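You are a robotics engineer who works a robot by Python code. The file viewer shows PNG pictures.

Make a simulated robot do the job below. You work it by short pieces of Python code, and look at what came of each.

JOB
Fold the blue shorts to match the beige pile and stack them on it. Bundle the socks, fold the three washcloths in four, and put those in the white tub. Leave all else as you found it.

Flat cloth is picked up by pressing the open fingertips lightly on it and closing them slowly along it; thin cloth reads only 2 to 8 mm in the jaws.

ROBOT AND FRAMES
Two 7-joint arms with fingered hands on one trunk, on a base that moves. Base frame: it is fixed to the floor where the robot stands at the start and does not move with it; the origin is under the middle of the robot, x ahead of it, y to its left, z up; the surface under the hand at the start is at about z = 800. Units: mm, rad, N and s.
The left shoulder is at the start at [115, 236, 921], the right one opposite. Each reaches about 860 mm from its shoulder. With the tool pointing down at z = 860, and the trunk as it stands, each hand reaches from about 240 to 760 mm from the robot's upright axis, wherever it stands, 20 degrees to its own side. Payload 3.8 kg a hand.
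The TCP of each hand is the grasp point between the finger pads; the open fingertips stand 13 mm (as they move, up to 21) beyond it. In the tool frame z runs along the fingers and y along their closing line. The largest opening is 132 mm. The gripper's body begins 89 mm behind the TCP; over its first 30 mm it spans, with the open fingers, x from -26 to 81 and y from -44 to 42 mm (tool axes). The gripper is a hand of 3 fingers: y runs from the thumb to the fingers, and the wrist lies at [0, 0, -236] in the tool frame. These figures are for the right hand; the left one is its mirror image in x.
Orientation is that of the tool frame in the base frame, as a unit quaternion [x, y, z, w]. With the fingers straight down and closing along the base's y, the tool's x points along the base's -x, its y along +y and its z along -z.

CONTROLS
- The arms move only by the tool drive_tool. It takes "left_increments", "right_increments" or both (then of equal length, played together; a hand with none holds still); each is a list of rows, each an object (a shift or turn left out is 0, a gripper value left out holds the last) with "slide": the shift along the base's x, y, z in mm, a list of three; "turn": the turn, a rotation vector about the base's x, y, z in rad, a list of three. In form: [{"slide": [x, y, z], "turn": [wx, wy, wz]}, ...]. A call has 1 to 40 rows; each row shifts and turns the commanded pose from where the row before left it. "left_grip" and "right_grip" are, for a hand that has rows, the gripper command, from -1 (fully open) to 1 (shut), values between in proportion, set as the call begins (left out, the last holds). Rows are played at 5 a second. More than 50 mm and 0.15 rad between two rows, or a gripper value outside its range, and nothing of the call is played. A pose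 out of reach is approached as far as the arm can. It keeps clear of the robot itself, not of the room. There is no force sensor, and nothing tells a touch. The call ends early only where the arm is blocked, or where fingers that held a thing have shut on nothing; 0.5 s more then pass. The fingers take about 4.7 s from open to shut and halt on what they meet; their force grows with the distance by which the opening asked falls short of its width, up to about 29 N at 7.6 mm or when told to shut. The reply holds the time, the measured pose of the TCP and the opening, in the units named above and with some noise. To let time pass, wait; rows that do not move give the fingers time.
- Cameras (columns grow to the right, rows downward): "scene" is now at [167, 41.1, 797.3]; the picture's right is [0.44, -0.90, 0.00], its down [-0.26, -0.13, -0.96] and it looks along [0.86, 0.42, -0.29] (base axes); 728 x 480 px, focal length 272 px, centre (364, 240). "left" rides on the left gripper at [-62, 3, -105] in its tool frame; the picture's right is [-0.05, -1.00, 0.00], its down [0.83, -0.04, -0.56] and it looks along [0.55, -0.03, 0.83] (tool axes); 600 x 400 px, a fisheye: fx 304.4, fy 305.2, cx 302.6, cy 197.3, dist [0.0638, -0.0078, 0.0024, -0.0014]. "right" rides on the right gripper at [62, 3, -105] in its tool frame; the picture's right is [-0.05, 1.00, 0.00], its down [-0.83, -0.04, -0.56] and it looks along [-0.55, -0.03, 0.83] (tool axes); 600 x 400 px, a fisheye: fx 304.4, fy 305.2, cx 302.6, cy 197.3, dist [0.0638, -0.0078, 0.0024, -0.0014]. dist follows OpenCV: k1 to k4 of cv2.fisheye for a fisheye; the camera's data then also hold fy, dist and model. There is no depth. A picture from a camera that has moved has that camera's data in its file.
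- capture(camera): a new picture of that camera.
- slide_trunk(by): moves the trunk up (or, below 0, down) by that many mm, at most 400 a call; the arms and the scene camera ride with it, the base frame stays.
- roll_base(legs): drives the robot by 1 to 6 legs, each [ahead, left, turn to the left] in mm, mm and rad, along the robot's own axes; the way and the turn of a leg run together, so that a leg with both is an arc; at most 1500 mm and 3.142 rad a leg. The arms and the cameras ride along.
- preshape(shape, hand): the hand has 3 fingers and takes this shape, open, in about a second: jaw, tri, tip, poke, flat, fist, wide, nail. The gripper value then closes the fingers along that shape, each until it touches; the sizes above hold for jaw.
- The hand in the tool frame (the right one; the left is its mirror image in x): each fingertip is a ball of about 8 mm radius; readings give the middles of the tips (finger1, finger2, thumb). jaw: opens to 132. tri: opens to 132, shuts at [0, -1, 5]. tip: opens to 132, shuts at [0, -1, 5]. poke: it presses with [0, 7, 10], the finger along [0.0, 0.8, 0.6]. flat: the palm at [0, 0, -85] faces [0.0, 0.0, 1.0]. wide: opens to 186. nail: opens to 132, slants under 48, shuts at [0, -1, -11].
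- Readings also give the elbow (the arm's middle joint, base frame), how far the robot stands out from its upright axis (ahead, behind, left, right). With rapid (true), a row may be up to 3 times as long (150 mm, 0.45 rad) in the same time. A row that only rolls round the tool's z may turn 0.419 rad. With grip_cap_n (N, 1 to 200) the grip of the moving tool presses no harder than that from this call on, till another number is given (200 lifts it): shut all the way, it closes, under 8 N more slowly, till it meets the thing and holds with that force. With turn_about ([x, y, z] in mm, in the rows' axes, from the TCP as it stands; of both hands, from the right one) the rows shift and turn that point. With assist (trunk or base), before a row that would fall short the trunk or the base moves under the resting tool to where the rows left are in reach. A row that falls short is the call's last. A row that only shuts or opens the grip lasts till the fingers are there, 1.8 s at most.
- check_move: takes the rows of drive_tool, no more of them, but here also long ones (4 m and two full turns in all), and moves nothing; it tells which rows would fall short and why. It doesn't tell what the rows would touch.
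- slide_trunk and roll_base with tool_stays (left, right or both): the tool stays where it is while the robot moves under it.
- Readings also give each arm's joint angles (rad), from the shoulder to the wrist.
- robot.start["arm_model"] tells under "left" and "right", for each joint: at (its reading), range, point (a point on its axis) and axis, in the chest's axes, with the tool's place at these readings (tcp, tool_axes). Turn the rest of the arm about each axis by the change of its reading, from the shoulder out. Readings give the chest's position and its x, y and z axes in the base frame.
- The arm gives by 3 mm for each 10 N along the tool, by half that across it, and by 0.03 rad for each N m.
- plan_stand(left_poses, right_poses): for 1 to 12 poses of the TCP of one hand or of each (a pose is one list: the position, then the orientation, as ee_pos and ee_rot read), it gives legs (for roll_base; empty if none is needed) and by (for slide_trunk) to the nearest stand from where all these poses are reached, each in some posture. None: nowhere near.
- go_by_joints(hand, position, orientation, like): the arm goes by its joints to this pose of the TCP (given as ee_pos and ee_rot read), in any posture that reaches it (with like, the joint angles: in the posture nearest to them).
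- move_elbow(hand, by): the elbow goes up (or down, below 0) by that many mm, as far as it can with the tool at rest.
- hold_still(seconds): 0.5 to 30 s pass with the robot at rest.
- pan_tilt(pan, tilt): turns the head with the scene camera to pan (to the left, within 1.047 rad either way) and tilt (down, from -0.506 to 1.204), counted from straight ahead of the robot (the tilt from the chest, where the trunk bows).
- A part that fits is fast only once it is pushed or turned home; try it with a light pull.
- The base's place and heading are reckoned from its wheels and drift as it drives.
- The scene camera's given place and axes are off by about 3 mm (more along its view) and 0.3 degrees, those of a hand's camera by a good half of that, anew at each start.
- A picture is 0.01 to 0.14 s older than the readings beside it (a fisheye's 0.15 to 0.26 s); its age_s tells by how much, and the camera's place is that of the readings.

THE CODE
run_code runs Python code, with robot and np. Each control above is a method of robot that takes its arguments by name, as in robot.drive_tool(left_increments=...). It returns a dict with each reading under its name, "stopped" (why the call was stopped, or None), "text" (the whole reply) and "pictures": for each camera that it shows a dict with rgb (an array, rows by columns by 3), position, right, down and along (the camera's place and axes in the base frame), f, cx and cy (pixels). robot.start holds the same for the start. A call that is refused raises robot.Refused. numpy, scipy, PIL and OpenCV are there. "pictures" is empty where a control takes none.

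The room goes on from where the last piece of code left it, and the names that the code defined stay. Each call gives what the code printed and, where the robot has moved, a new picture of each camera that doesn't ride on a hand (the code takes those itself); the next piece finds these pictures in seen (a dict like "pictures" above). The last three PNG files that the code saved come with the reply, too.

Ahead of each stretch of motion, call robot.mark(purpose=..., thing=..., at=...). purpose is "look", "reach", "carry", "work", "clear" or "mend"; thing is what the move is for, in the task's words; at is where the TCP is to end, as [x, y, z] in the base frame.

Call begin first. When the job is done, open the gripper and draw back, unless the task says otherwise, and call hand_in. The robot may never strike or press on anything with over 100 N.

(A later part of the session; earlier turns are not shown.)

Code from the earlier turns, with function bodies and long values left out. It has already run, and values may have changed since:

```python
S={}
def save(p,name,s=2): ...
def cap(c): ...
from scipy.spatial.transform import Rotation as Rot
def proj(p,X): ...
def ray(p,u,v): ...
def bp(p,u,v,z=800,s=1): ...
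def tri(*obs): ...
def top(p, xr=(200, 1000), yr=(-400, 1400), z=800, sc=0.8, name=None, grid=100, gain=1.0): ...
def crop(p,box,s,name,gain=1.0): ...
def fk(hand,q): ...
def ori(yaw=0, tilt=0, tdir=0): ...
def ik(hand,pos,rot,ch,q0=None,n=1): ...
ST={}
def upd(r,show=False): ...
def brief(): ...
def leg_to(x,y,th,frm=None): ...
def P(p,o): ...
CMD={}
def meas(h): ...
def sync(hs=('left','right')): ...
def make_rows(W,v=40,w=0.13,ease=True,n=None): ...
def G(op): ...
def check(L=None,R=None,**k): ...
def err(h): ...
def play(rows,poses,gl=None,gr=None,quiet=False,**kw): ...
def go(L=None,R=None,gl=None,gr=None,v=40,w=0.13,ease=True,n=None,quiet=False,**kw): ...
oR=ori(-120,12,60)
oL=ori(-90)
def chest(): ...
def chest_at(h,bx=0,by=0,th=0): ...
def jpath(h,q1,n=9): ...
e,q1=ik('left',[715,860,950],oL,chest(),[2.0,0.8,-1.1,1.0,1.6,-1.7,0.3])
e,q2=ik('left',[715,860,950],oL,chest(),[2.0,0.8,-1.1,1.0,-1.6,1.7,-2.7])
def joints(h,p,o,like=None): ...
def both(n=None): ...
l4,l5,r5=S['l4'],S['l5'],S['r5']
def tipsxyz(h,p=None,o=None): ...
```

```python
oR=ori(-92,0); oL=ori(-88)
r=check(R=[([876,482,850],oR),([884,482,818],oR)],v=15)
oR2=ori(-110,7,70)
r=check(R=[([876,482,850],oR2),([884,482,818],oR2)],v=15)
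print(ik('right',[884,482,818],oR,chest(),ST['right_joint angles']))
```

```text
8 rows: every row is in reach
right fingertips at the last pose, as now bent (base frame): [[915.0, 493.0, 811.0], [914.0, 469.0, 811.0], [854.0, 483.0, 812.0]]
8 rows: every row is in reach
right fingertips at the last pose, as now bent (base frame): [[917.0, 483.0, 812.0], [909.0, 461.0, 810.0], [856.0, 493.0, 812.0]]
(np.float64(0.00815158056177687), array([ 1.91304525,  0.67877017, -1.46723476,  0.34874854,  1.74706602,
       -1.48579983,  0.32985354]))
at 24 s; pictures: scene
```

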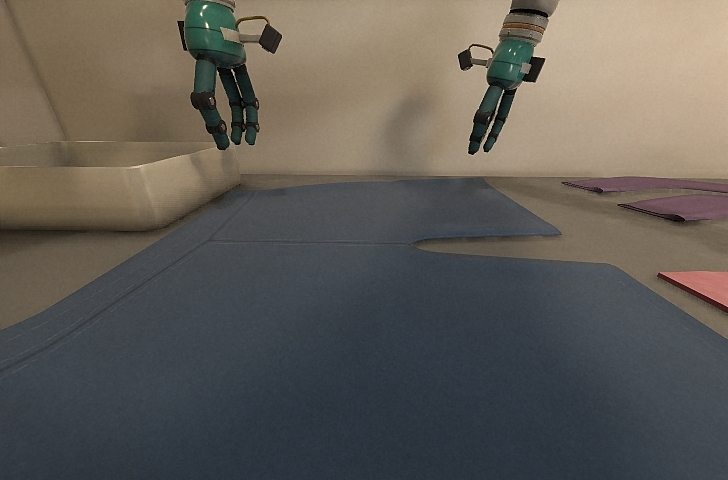

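```python
oR=ori(-100,4,80); oL=ori(-88)
robot.mark(purpose="reach", thing="blue shorts, far leg", at=[882,482,821])
go(L=[([746,872,850],oL),([747,872,823],oL)],R=[([878,482,850],oR),([882,482,823],oR)],v=15,w=0.08)
S['l6'],S['r6']=both()
```

```text
left [746.8, 872.3, 823.2] err [-0.2  0.3  0.2] [-0.001  0.001 -0.004] open 43.7 tips [[-12.0, 30.8, 5.0], [12.0, 29.8, 5.1], [-0.2, -30.6, 4.3]] q [1.99, 0.665, -1.506, 0.935, -1.41, 1.431, -2.635]
right [883.0, 482.4, 821.2] err [ 1.   0.4 -1.8] [-0.004  0.006  0.002] open 42.2 tips [[12.5, 29.5, 4.3], [-12.8, 30.2, 4.9], [-0.1, -31.5, 4.1]] q [1.89, 0.763, -1.407, 0.476, 1.752, -1.463, 0.508]
t 26.3 trunk [-382.0, 100.0]
at 26 s; pictures: scene, left.png, right.png
```

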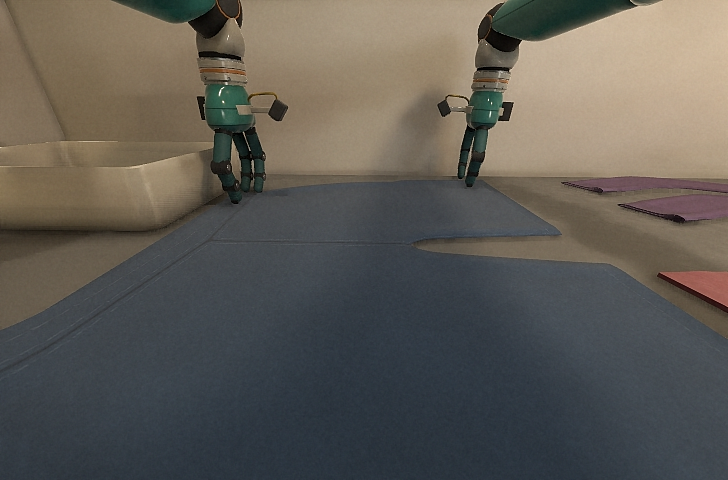

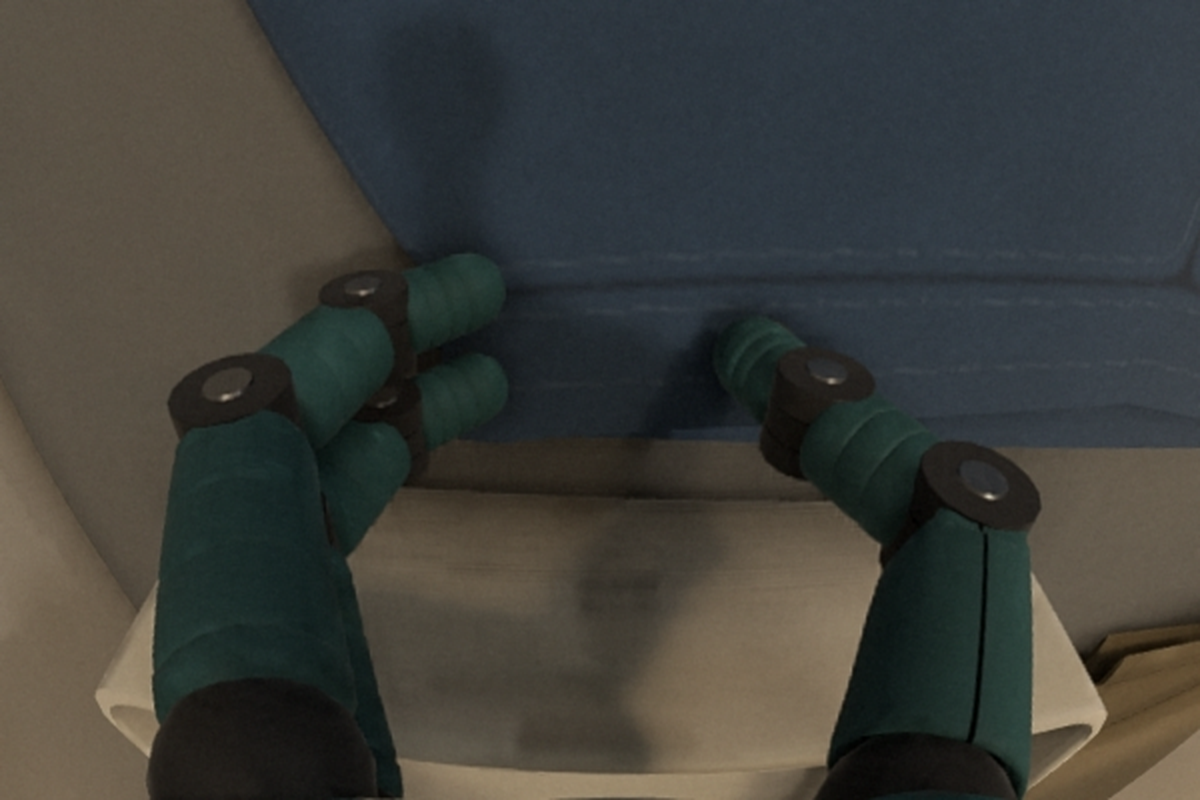

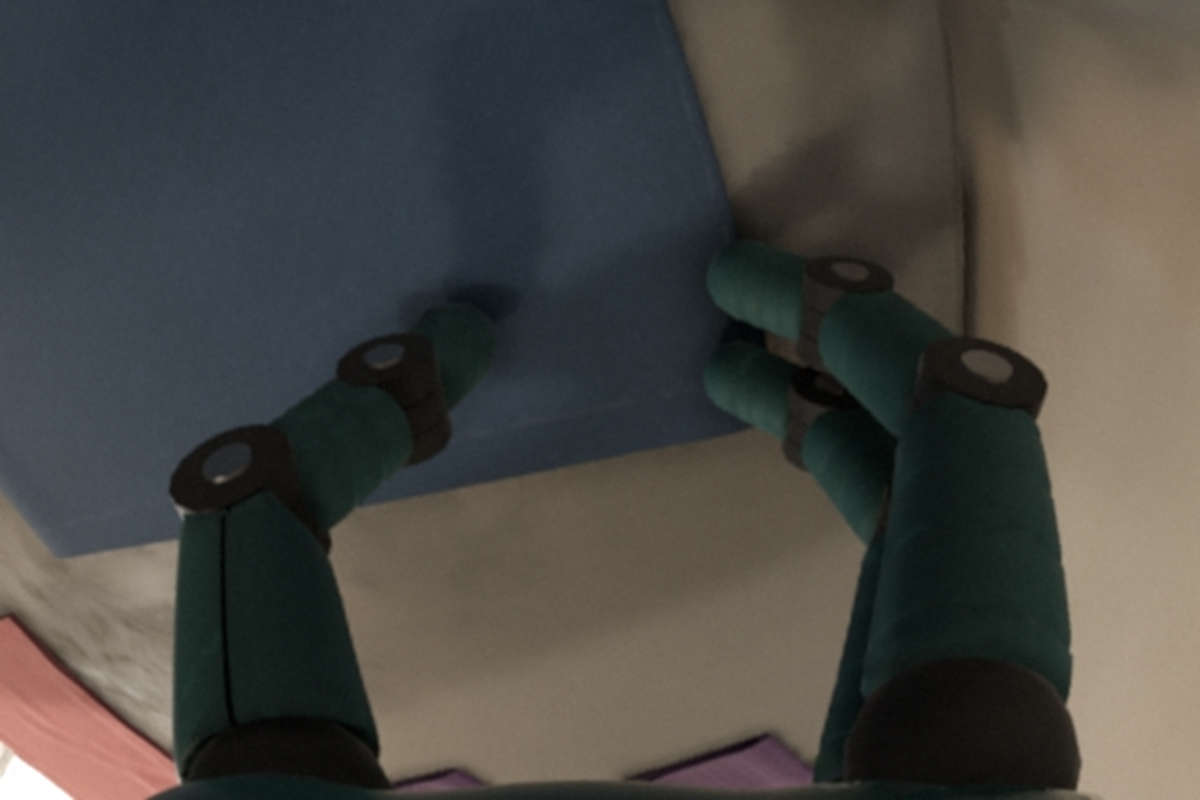

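```python
def resync(h):
    # take over the arm's own aim when it stands free
    CMD[h]=meas(h)
resync('right')
go(L=[([747,872,818],None)],R=[([878,482,816.5],None)],v=3,ease=False)
S['l6'],S['r6']=both()
```

```text
left [746.9, 872.4, 819.2] err [-0.1  0.4  1.2] [-0.001 -0.001 -0.001] open 43.9 tips [[-12.0, 30.8, 5.0], [12.0, 29.8, 5.1], [-0.3, -29.8, 4.3]] q [1.983, 0.661, -1.508, 0.934, -1.414, 1.424, -2.635]
right [878.1, 481.6, 818.1] err [ 0.1 -0.4  1.6] [-0.    -0.006 -0.003] open 42.7 tips [[12.5, 29.5, 4.3], [-12.5, 30.9, 4.7], [-0.1, -31.5, 4.1]] q [1.876, 0.808, -1.405, 0.579, 1.745, -1.443, 0.562]
t 27.3 trunk [-382.0, 100.0]
at 27 s; pictures: scene, left.png, right.png
```

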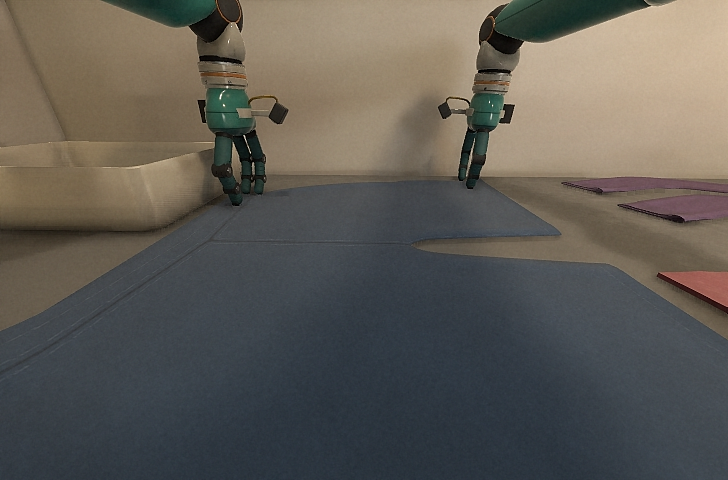

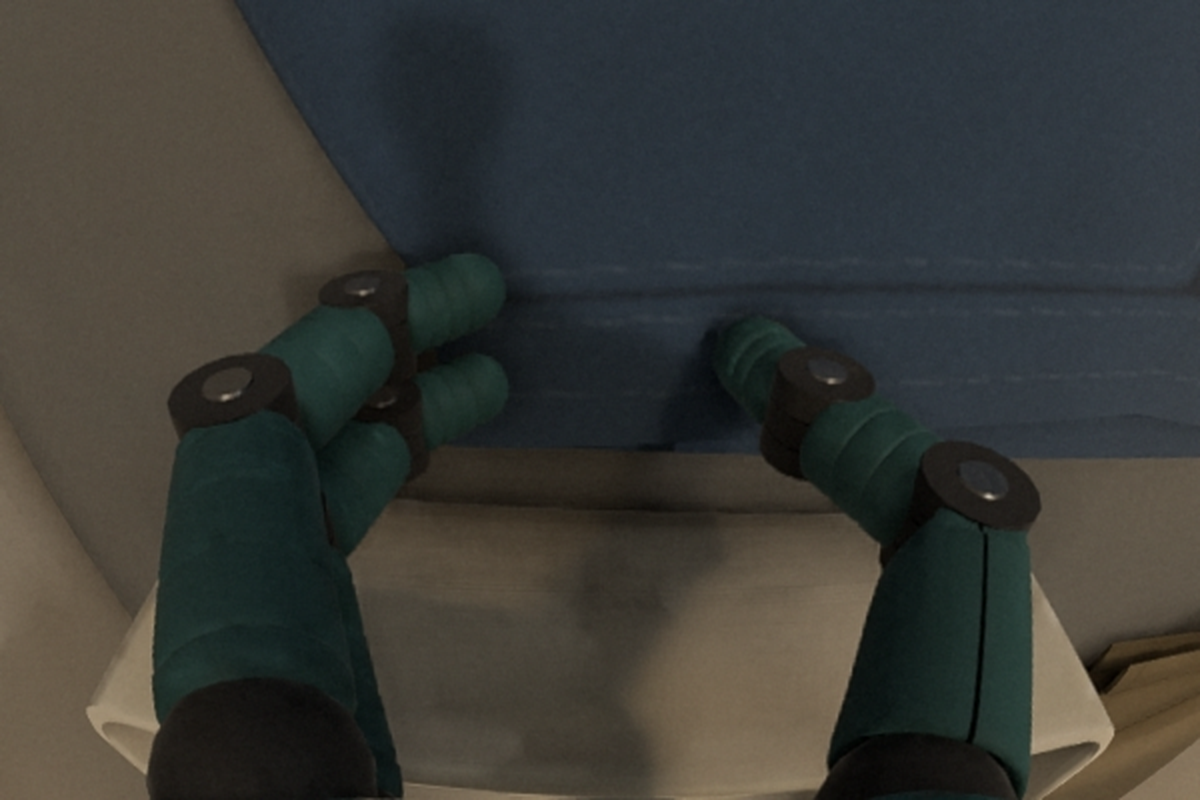

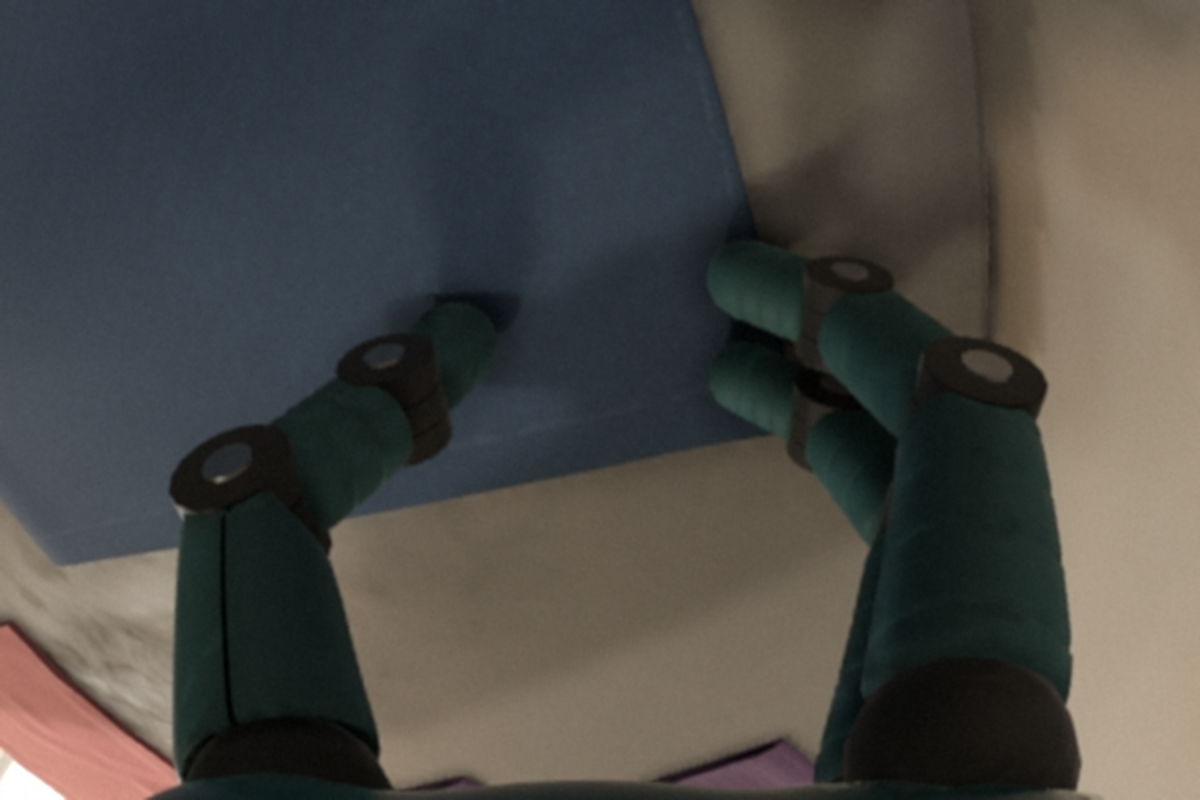

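```python
def grip(gl=None,gr=None,n=1,**kw):
    a={}
    if gl is not None: a['left_increments']=[{'slide':[0,0,0]}]*n; a['left_grip']=G(gl)
    if gr is not None: a['right_increments']=[{'slide':[0,0,0]}]*n; a['right_grip']=G(gr)
    r=upd(robot.drive_tool(**a,**kw))
    ex=[l for l in r['text'].split('\n') if l.split(':')[0] not in ST]
    if ex: print('NOTE',ex)
    for h in ['left','right']:
        if h+'_grip' in a: print(h,ST[h+'_ee_pos'],'err',*err(h),'open',ST[h+'_opening'],ST[h+'_fingertips'])
    print('t',ST['t'])
robot.mark(purpose="work", thing="blue shorts, pinch the far leg", at=[878,482,817])
grip(0,0)
S['l7'],S['r7']=both()
```

```text
left [746.8, 871.0, 820.6] err [-0.2 -1.   2.6] [-0.004 -0.004 -0.004] open 0.0 [[-11.4, 4.3, 4.4], [12.4, 5.3, 7.1], [-0.2, -12.6, 3.9]]
right [876.8, 482.0, 818.9] err [-1.2  0.   2.4] [ 0.001 -0.001 -0.003] open 0.0 [[12.2, 5.2, 4.1], [-11.3, 4.4, 5.5], [0.9, -7.3, 3.5]]
t 30.3
at 30 s; pictures: scene, left.png, right.png
```

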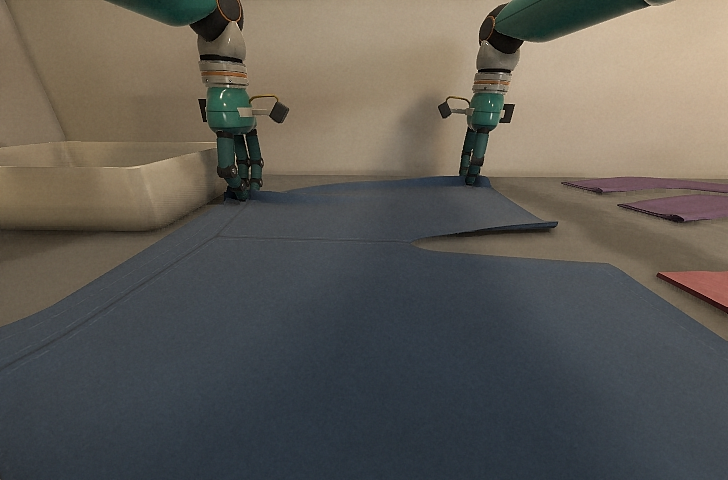

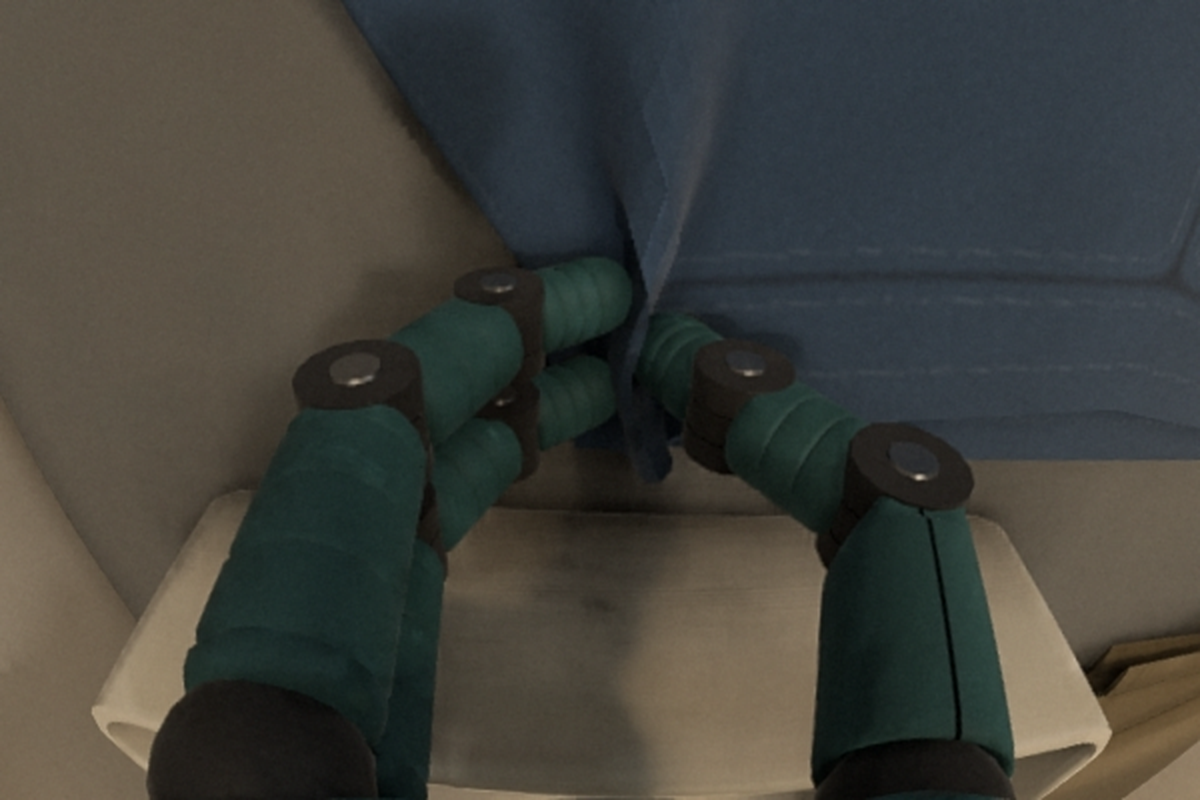

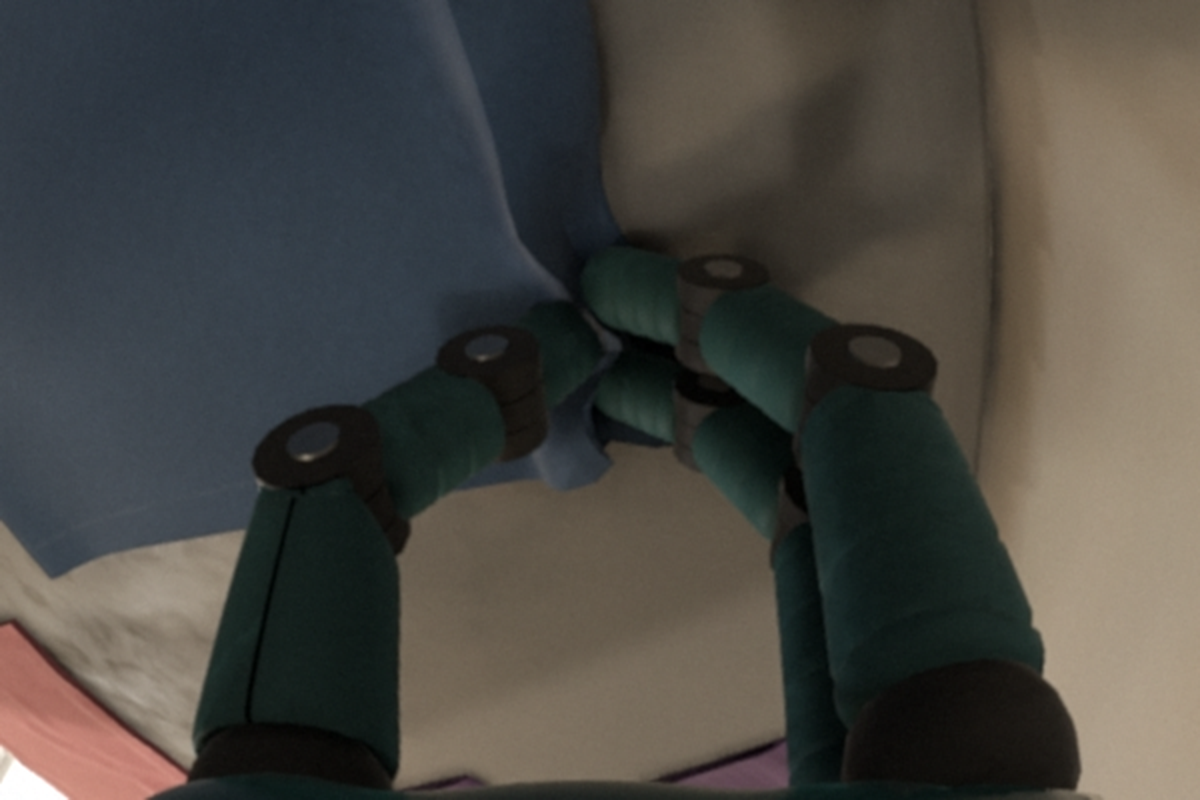

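```python
robot.mark(purpose="work", thing="fold the blue shorts leg on leg", at=[700,482,990])
go(L=[([738,870,838],None),([712,868,865],ori(-88,6)),([680,868,888],ori(-88,12))],
   R=[([866,482,845],None),([795,482,925],ori(-94,8,20)),([700,480,990],ori(-88,14))],v=22,w=0.08)
S['l8'],S['r8']=both()
```

```text
left [680.0, 867.8, 888.3] err [ 0.  -0.2  0.3] [-0.004 -0.002  0.002] open 0.2 tips [[-11.4, 4.3, 4.4], [12.4, 5.3, 7.1], [-0.2, -11.8, 3.1]] q [2.082, 1.025, -1.515, 1.655, -1.536, 1.293, -2.225]
right [699.7, 479.8, 989.2] err [-0.3 -0.2 -0.8] [ 0.003 -0.001 -0.005] open 0.0 tips [[12.2, 5.2, 4.1], [-11.3, 4.4, 5.5], [-0.5, -6.9, 2.3]] q [2.143, 1.45, -1.365, 1.934, 1.679, -1.543, 1.155]
t 33.6 trunk [-382.0, 100.0]
at 34 s; pictures: scene, left.png, right.png
```

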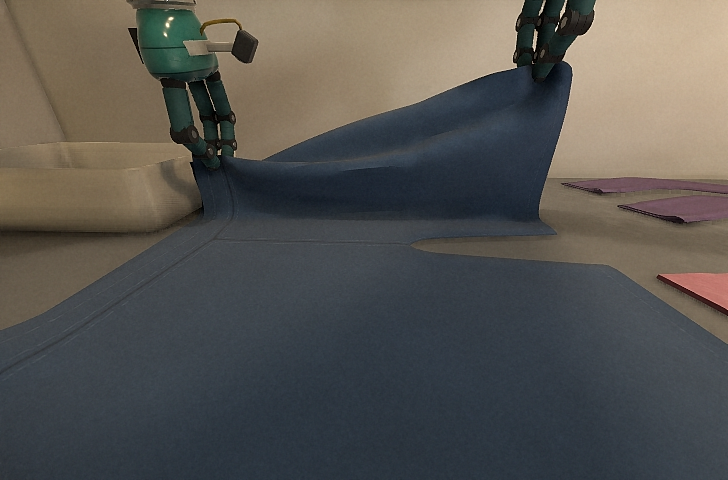

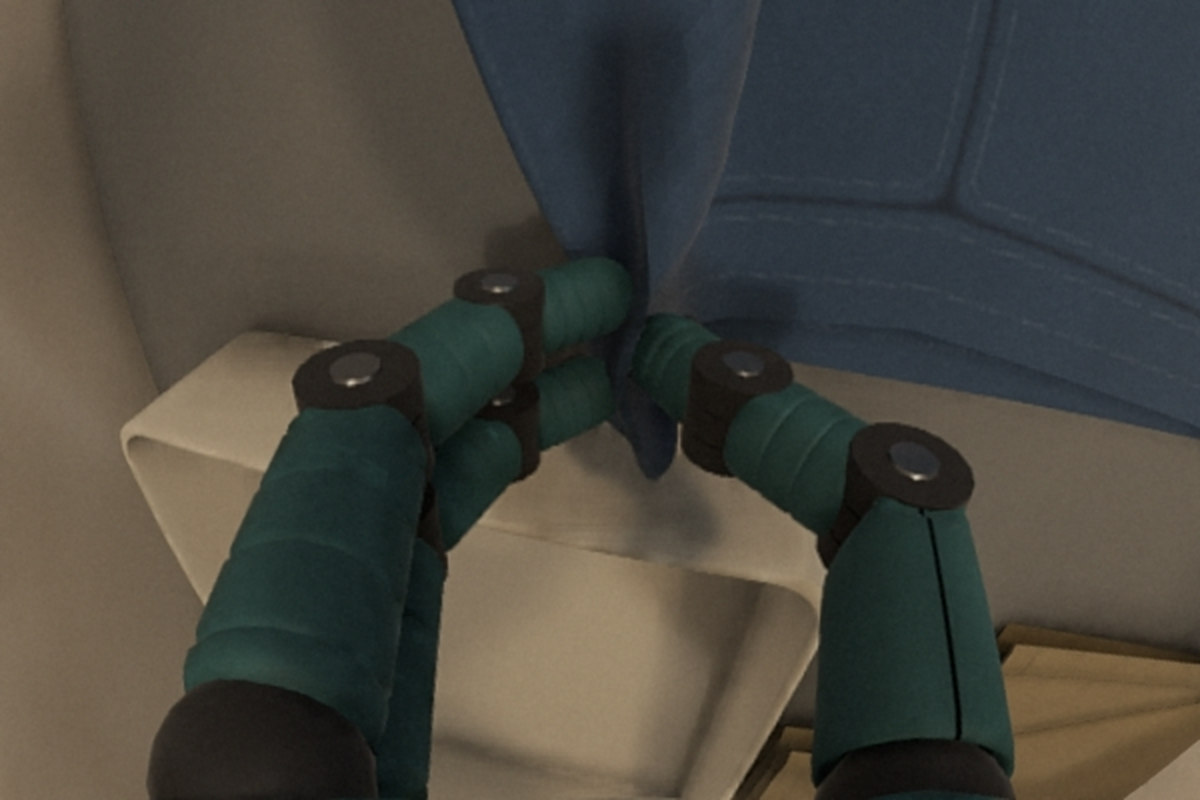

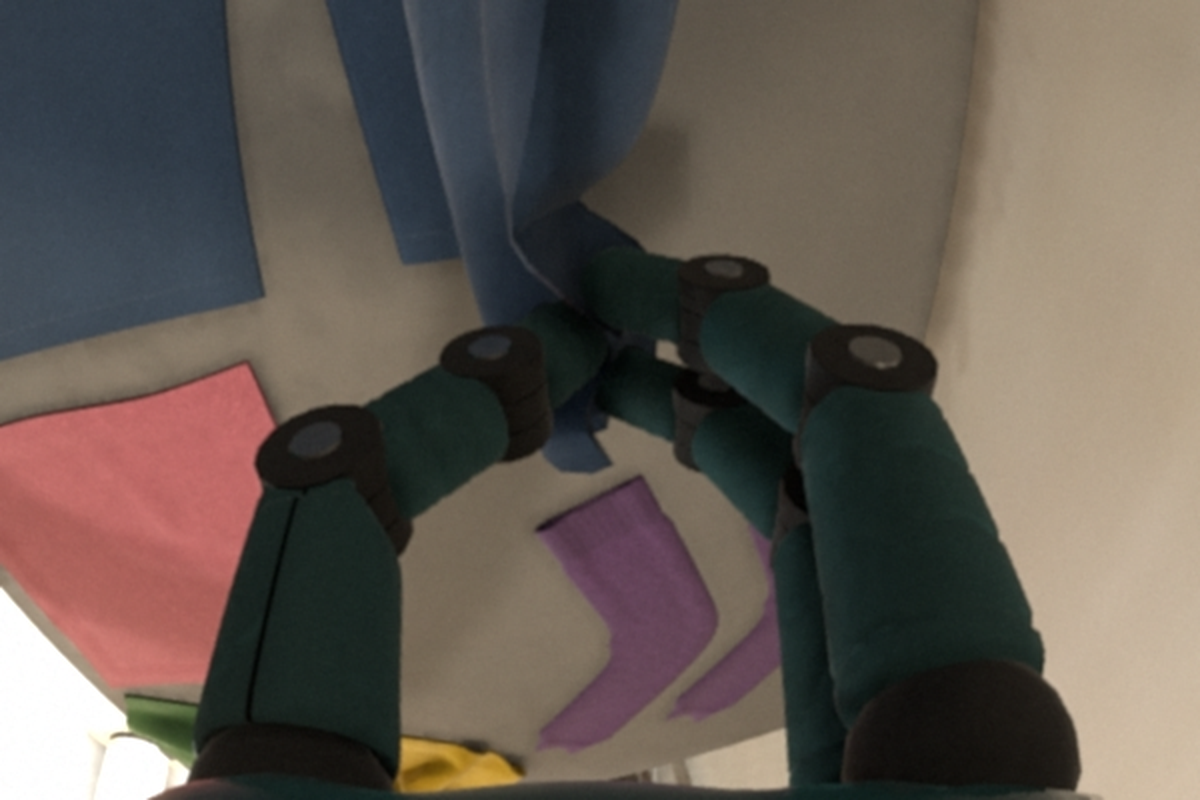

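```python
robot.mark(purpose="work", thing="fold the blue shorts leg on leg", at=[525,478,1025])
go(L=[([675,868,892],ori(-88,16))],R=[([685,478,1025],ori(-88,18))],v=22,w=0.08,quiet=True)
bx,by,bt=ST['robot x, y, heading']
def base_to(x,y,th,**kw):
    old=ST['robot x, y, heading']; r=upd(robot.roll_base(legs=[leg_to(x,y,th)],**kw)); after_base(r); return r
def after_base(r):
    ex=[l for l in r['text'].split('\n') if l.split(':')[0] not in ST]
    if ex: print('NOTE',ex)
    sync(); brief()
base_to(bx-160,by-5,bt)
r=upd(robot.slide_trunk(by=100,tool_stays='both')); after_base(r)
upd(robot.pan_tilt(pan=-0.15,tilt=0.65))
S['l8'],S['r8']=both()
```

```text
left [515.8, 863.2, 892.8] [0.688, 0.712, 0.098, 0.1] open 0.2 q [2.084, 1.068, -1.517, 1.751, -1.607, 1.255, -2.154] elbow [244.1, 1075.9, 1157.0]
right [524.3, 473.4, 1024.7] [0.689, 0.708, 0.111, 0.113] open 0.0 q [2.199, 1.492, -1.316, 2.009, 1.679, -1.593, 1.204] elbow [334.1, 202.0, 1200.1]
t 37.1 base [-25.8, 619.9, 0.214] trunk [-382.0, 99.0]
left [515.9, 862.6, 890.3] [0.687, 0.713, 0.096, 0.101] open 0.2 q [1.648, 0.778, -1.663, 1.419, -1.632, 1.009, -2.281] elbow [220.8, 1027.0, 1218.0]
right [524.8, 473.7, 1022.0] [0.689, 0.708, 0.109, 0.111] open 0.0 q [1.772, 1.274, -1.55, 1.878, 1.524, -1.281, 1.189] elbow [304.9, 216.0, 1290.0]
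t 39.5 base [-26.2, 619.9, 0.214] trunk [-482.0, 0.0]
at 41 s; pictures: scene, left.png, right.png
```

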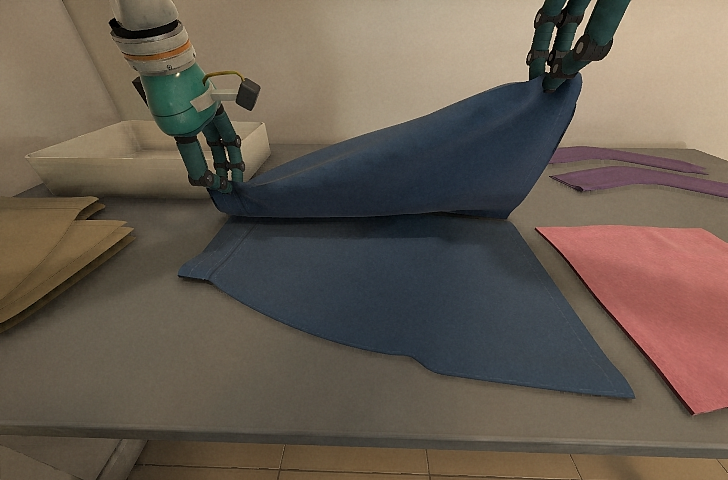

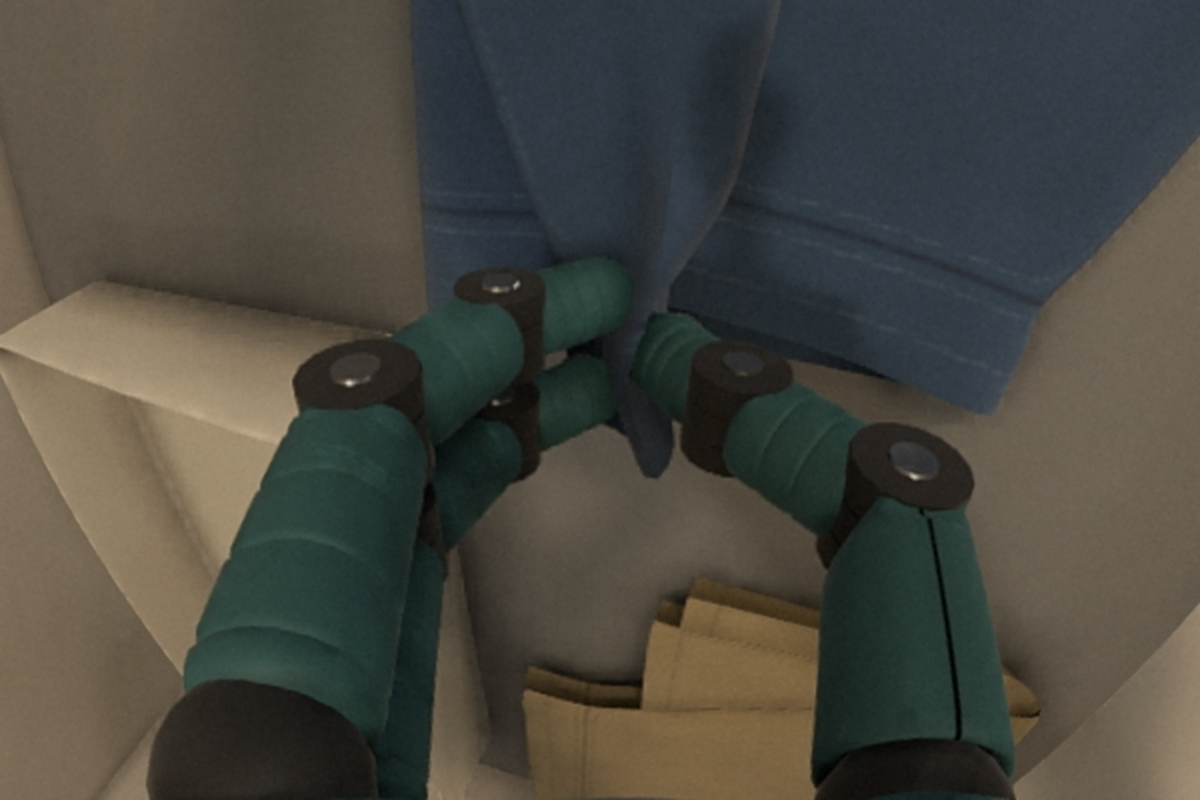

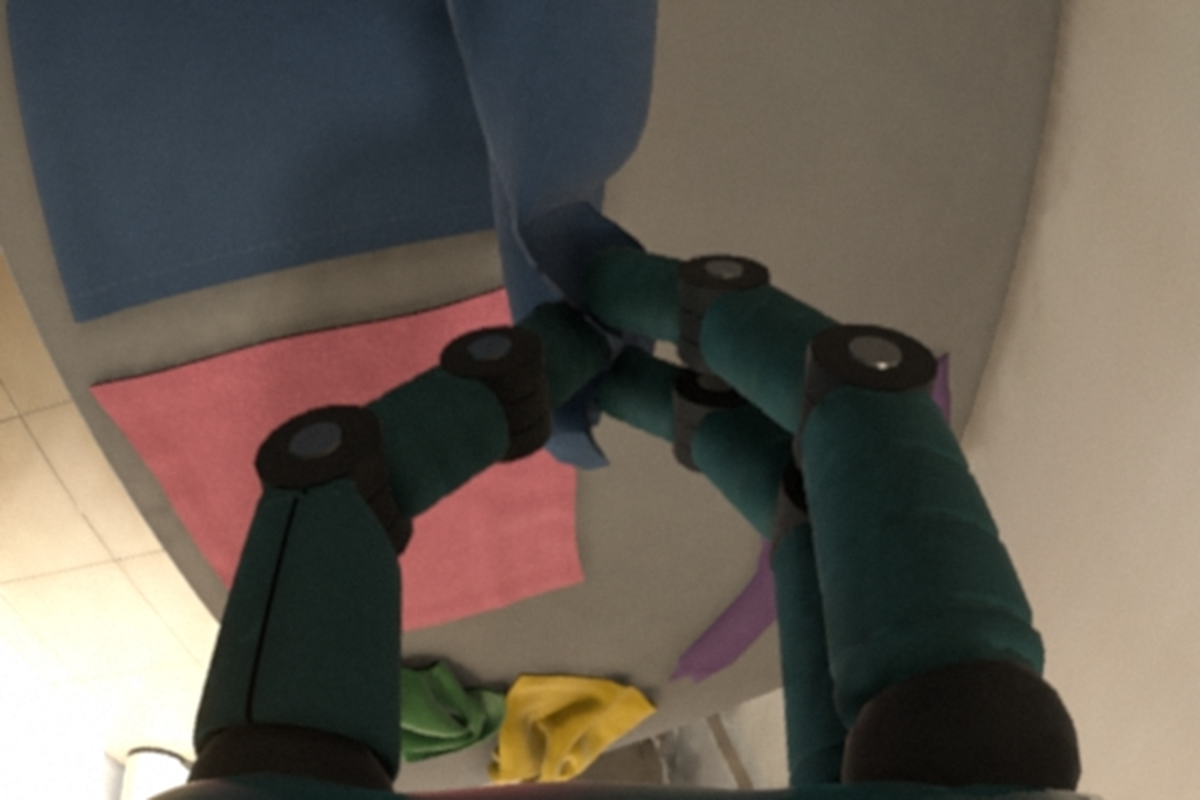

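```python
e=seen['scene']; l8,r8=S['l8'],S['r8']
print('hem near corner',bp(e,635,397,808),bp(r8,77,321,808,2),tri((e,635,397),(r8,77,321,2)))
print('waist near corner',bp(e,178,274,810),bp(l8,993,414,810,2),tri((e,178,274),(l8,993,414,2)))
print('band seam end',bp(l8,1042,301,810,2))
print('hem inner',bp(e,513,222,808), 'pink',bp(e,694,414,808),bp(r8,91,385,808,2))
top(e,xr=(200,700),yr=(300,1000),z=808,sc=1.6,grid=50,name='t1',gain=1.5)
top(l8,xr=(340,700),yr=(740,980),z=810,sc=2.5,grid=20,name='t2',gain=1.7)
```

```text
hem near corner [285.56484797 420.56552126 808.        ] [290.05179729 432.66874262 808.        ] (array([286.3, 427.6, 808.3]), [5.5, 5.5])
waist near corner [402.40120079 902.21187546 810.        ] [397.5535468  896.04956083 810.        ] (array([398.5, 896. , 813.7]), [1.8, 1.8])
band seam end [397.98856491 853.01323694 810.        ]
hem inner [558.33001837 424.51819053 808.        ] pink [274.96327046 381.70600745 808.        ] [281.08321483 393.42917905 808.        ]
at 41 s; pictures: t1.png, t2.png
```

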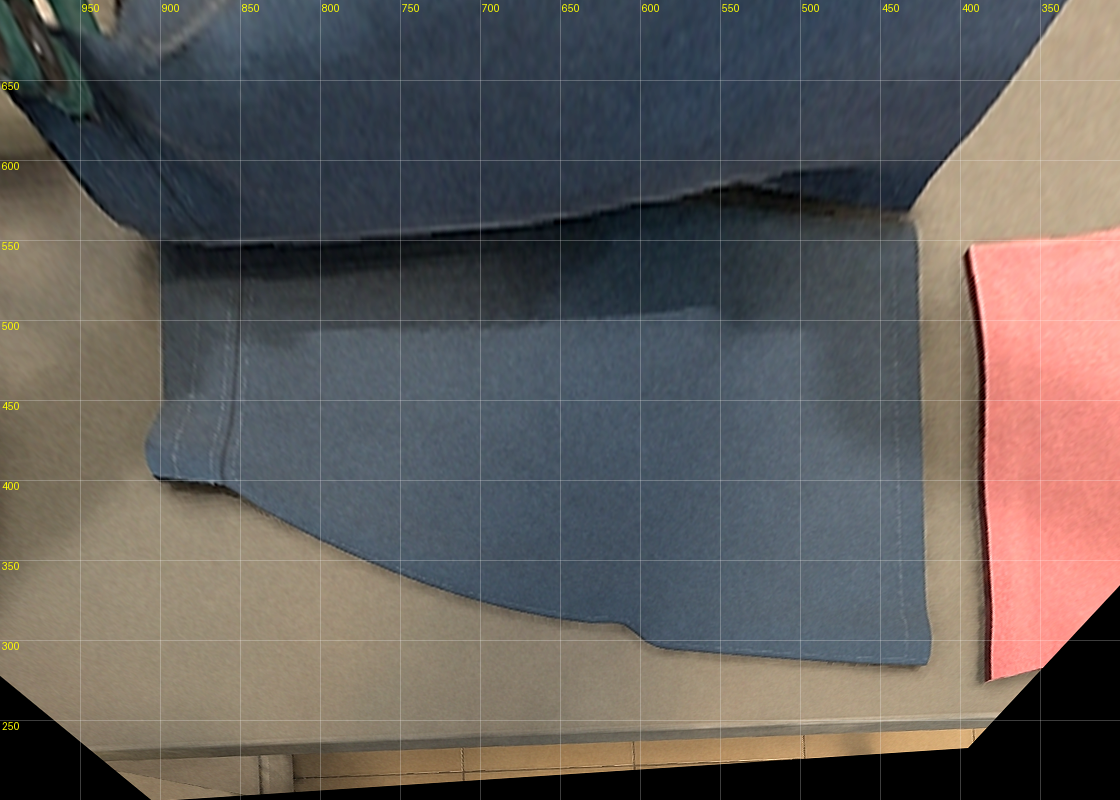

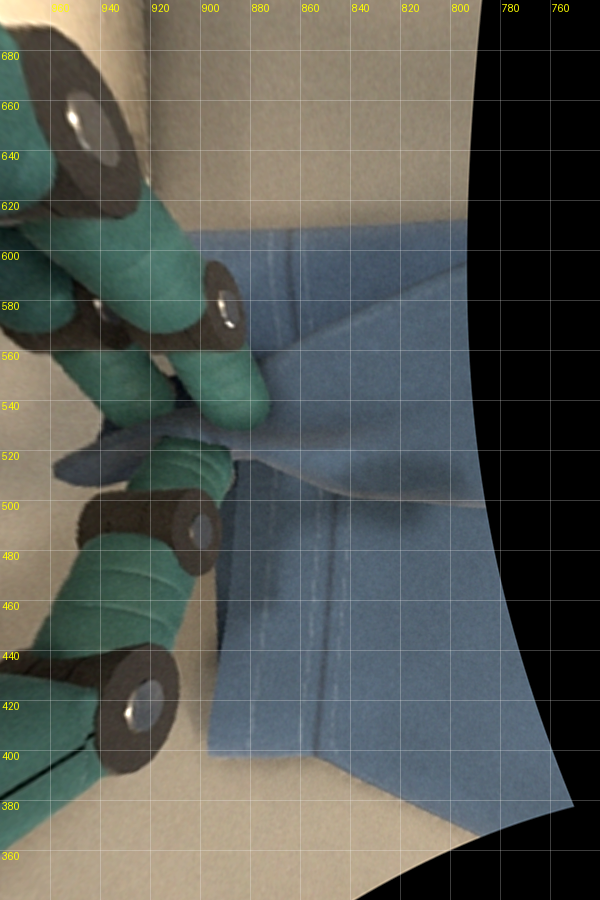

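```python
robot.mark(purpose="work", thing="fold the blue shorts leg on leg", at=[345,461,838])
L=[([485,863,872],ori(-88,24)),([452,863,840],ori(-88,30))]
R=[([420,465,940],ori(-88,26)),([345,461,838],ori(-88,30))]
check(L=L,R=R,v=22)
go(L=L,R=R,v=22,w=0.08)
S['l8'],S['r8']=both()
```

```text
14 rows: every row is in reach
left fingertips at the last pose, as now bent (base frame): [[459.0, 852.0, 840.0], [459.0, 876.0, 839.0], [443.0, 863.0, 833.0]]
right fingertips at the last pose, as now bent (base frame): [[351.0, 473.0, 839.0], [352.0, 449.0, 838.0], [341.0, 461.0, 834.0]]
left [451.7, 863.1, 841.7] err [-0.3  0.1  1.7] [ 0.002  0.    -0.005] open 0.5 tips [[-11.4, 4.3, 4.4], [12.4, 5.3, 7.1], [-0.1, -12.2, 2.9]] q [1.508, 0.935, -1.735, 1.874, -2.3, 0.894, -1.707]
right [345.2, 462.5, 840.2] err [0.2 1.5 2.2] [ 0.004 -0.004  0.003] open 0.0 tips [[12.2, 5.2, 4.1], [-11.8, 3.6, 4.4], [-0.5, -6.9, 2.3]] q [1.958, 0.768, -2.56, 2.508, 0.372, -1.136, 2.745]
t 44.2 trunk [-482.0, 0.0]
at 44 s; pictures: scene, left.png, right.png
```

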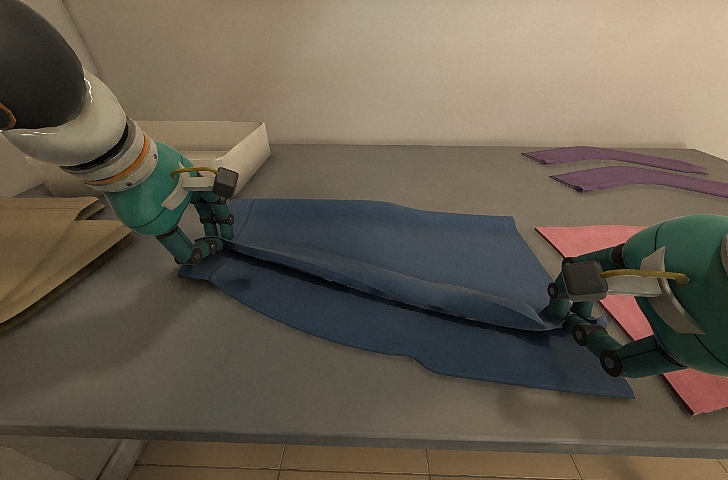

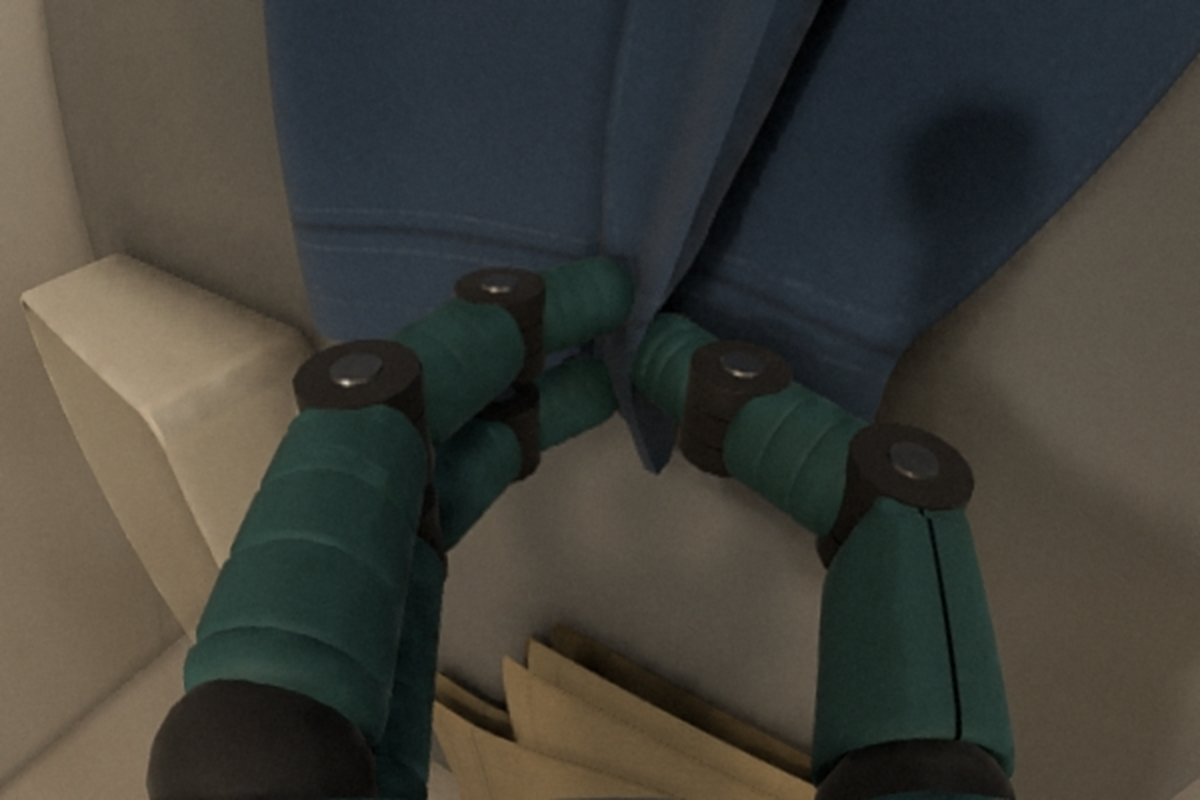

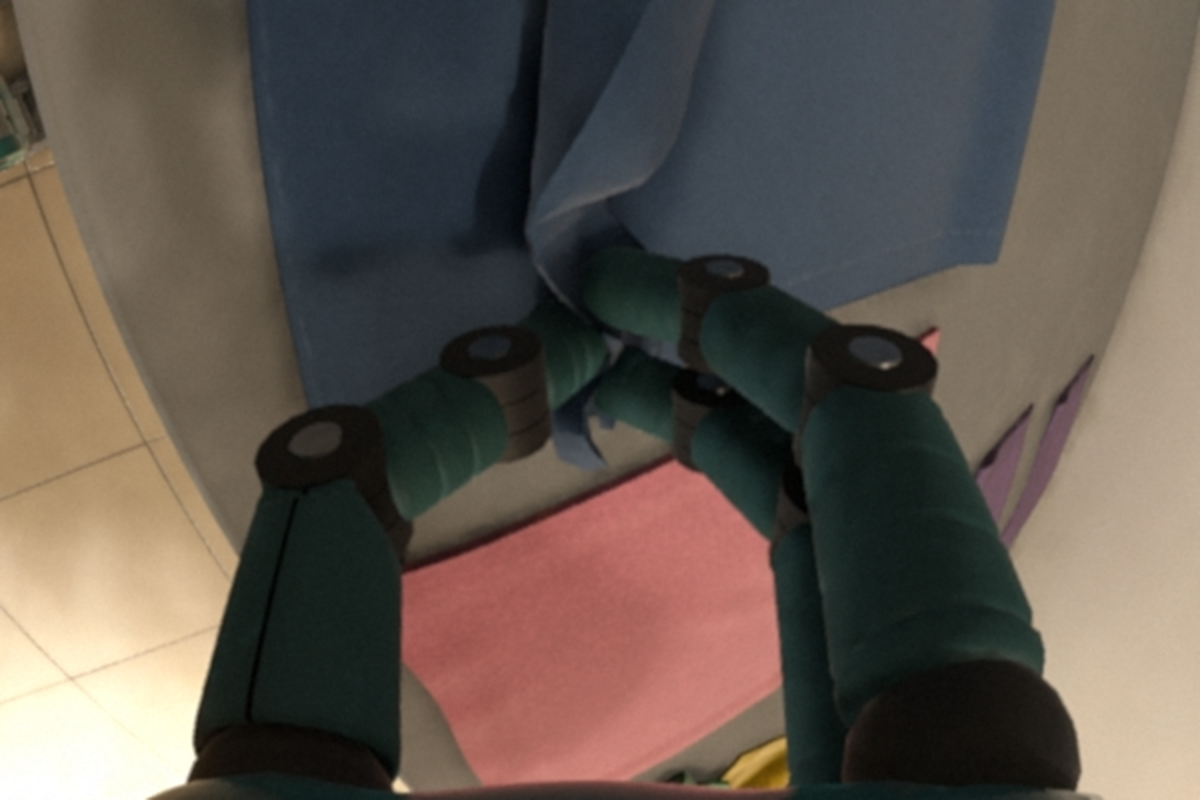

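```python
e=seen['scene']; l8,r8=S['l8'],S['r8']
print('fold at waist',bp(l8,292,215,818,2),bp(l8,265,20,818,2),'waist',bp(l8,915,338,810,2),'inner hem',bp(r8,997,262,812,2),bp(e,513,216,812))
robot.mark(purpose="clear", thing="blue shorts", at=[335,455,900])
L=[([446,863,848],ori(-88,28)),([432,863,860],ori(-88,22)),([415,863,905],ori(-88,15))]
R=[([341,461,848],ori(-88,26)),([330,461,860],ori(-88,18)),([315,455,905],ori(-88,8))]
check(L=L,R=R,v=7,w=0.05)
go(L=L,R=R,gl=60,gr=60,v=7,w=0.05)
S['l8'],S['r8']=both()
```

```text
fold at waist [592.97172639 864.17846694 818.        ] [599.30924246 797.0051228  818.        ] waist [396.03652145 850.38358573 810.        ] inner hem [574.13298195 433.97929398 812.        ] [571.07210894 421.04103467 812.        ]
13 rows: every row is in reach
left fingertips at the last pose, as now bent (base frame): [[421.0, 852.0, 903.0], [421.0, 876.0, 902.0], [405.0, 863.0, 901.0]]
right fingertips at the last pose, as now bent (base frame): [[320.0, 467.0, 904.0], [320.0, 443.0, 903.0], [309.0, 455.0, 903.0]]
left [414.8, 863.8, 906.6] err [-0.2  0.8  1.6] [ 0.003 -0.003 -0.   ] open 60.5 tips [[-11.6, 38.2, 5.6], [12.2, 38.0, 4.6], [0.5, -38.8, 3.4]] q [1.695, 0.998, -1.709, 1.892, -1.759, 1.033, -2.0]
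right [314.7, 455.6, 907.3] err [-0.3  0.6  2.3] [ 0.001 -0.003  0.002] open 60.0 tips [[12.1, 38.0, 5.2], [-12.5, 37.5, 4.8], [0.3, -38.8, 3.9]] q [2.286, 1.084, -2.541, 2.492, 1.19, -0.681, 1.946]
t 47.6 trunk [-482.0, 0.0]
at 48 s; pictures: scene, left.png, right.png
```

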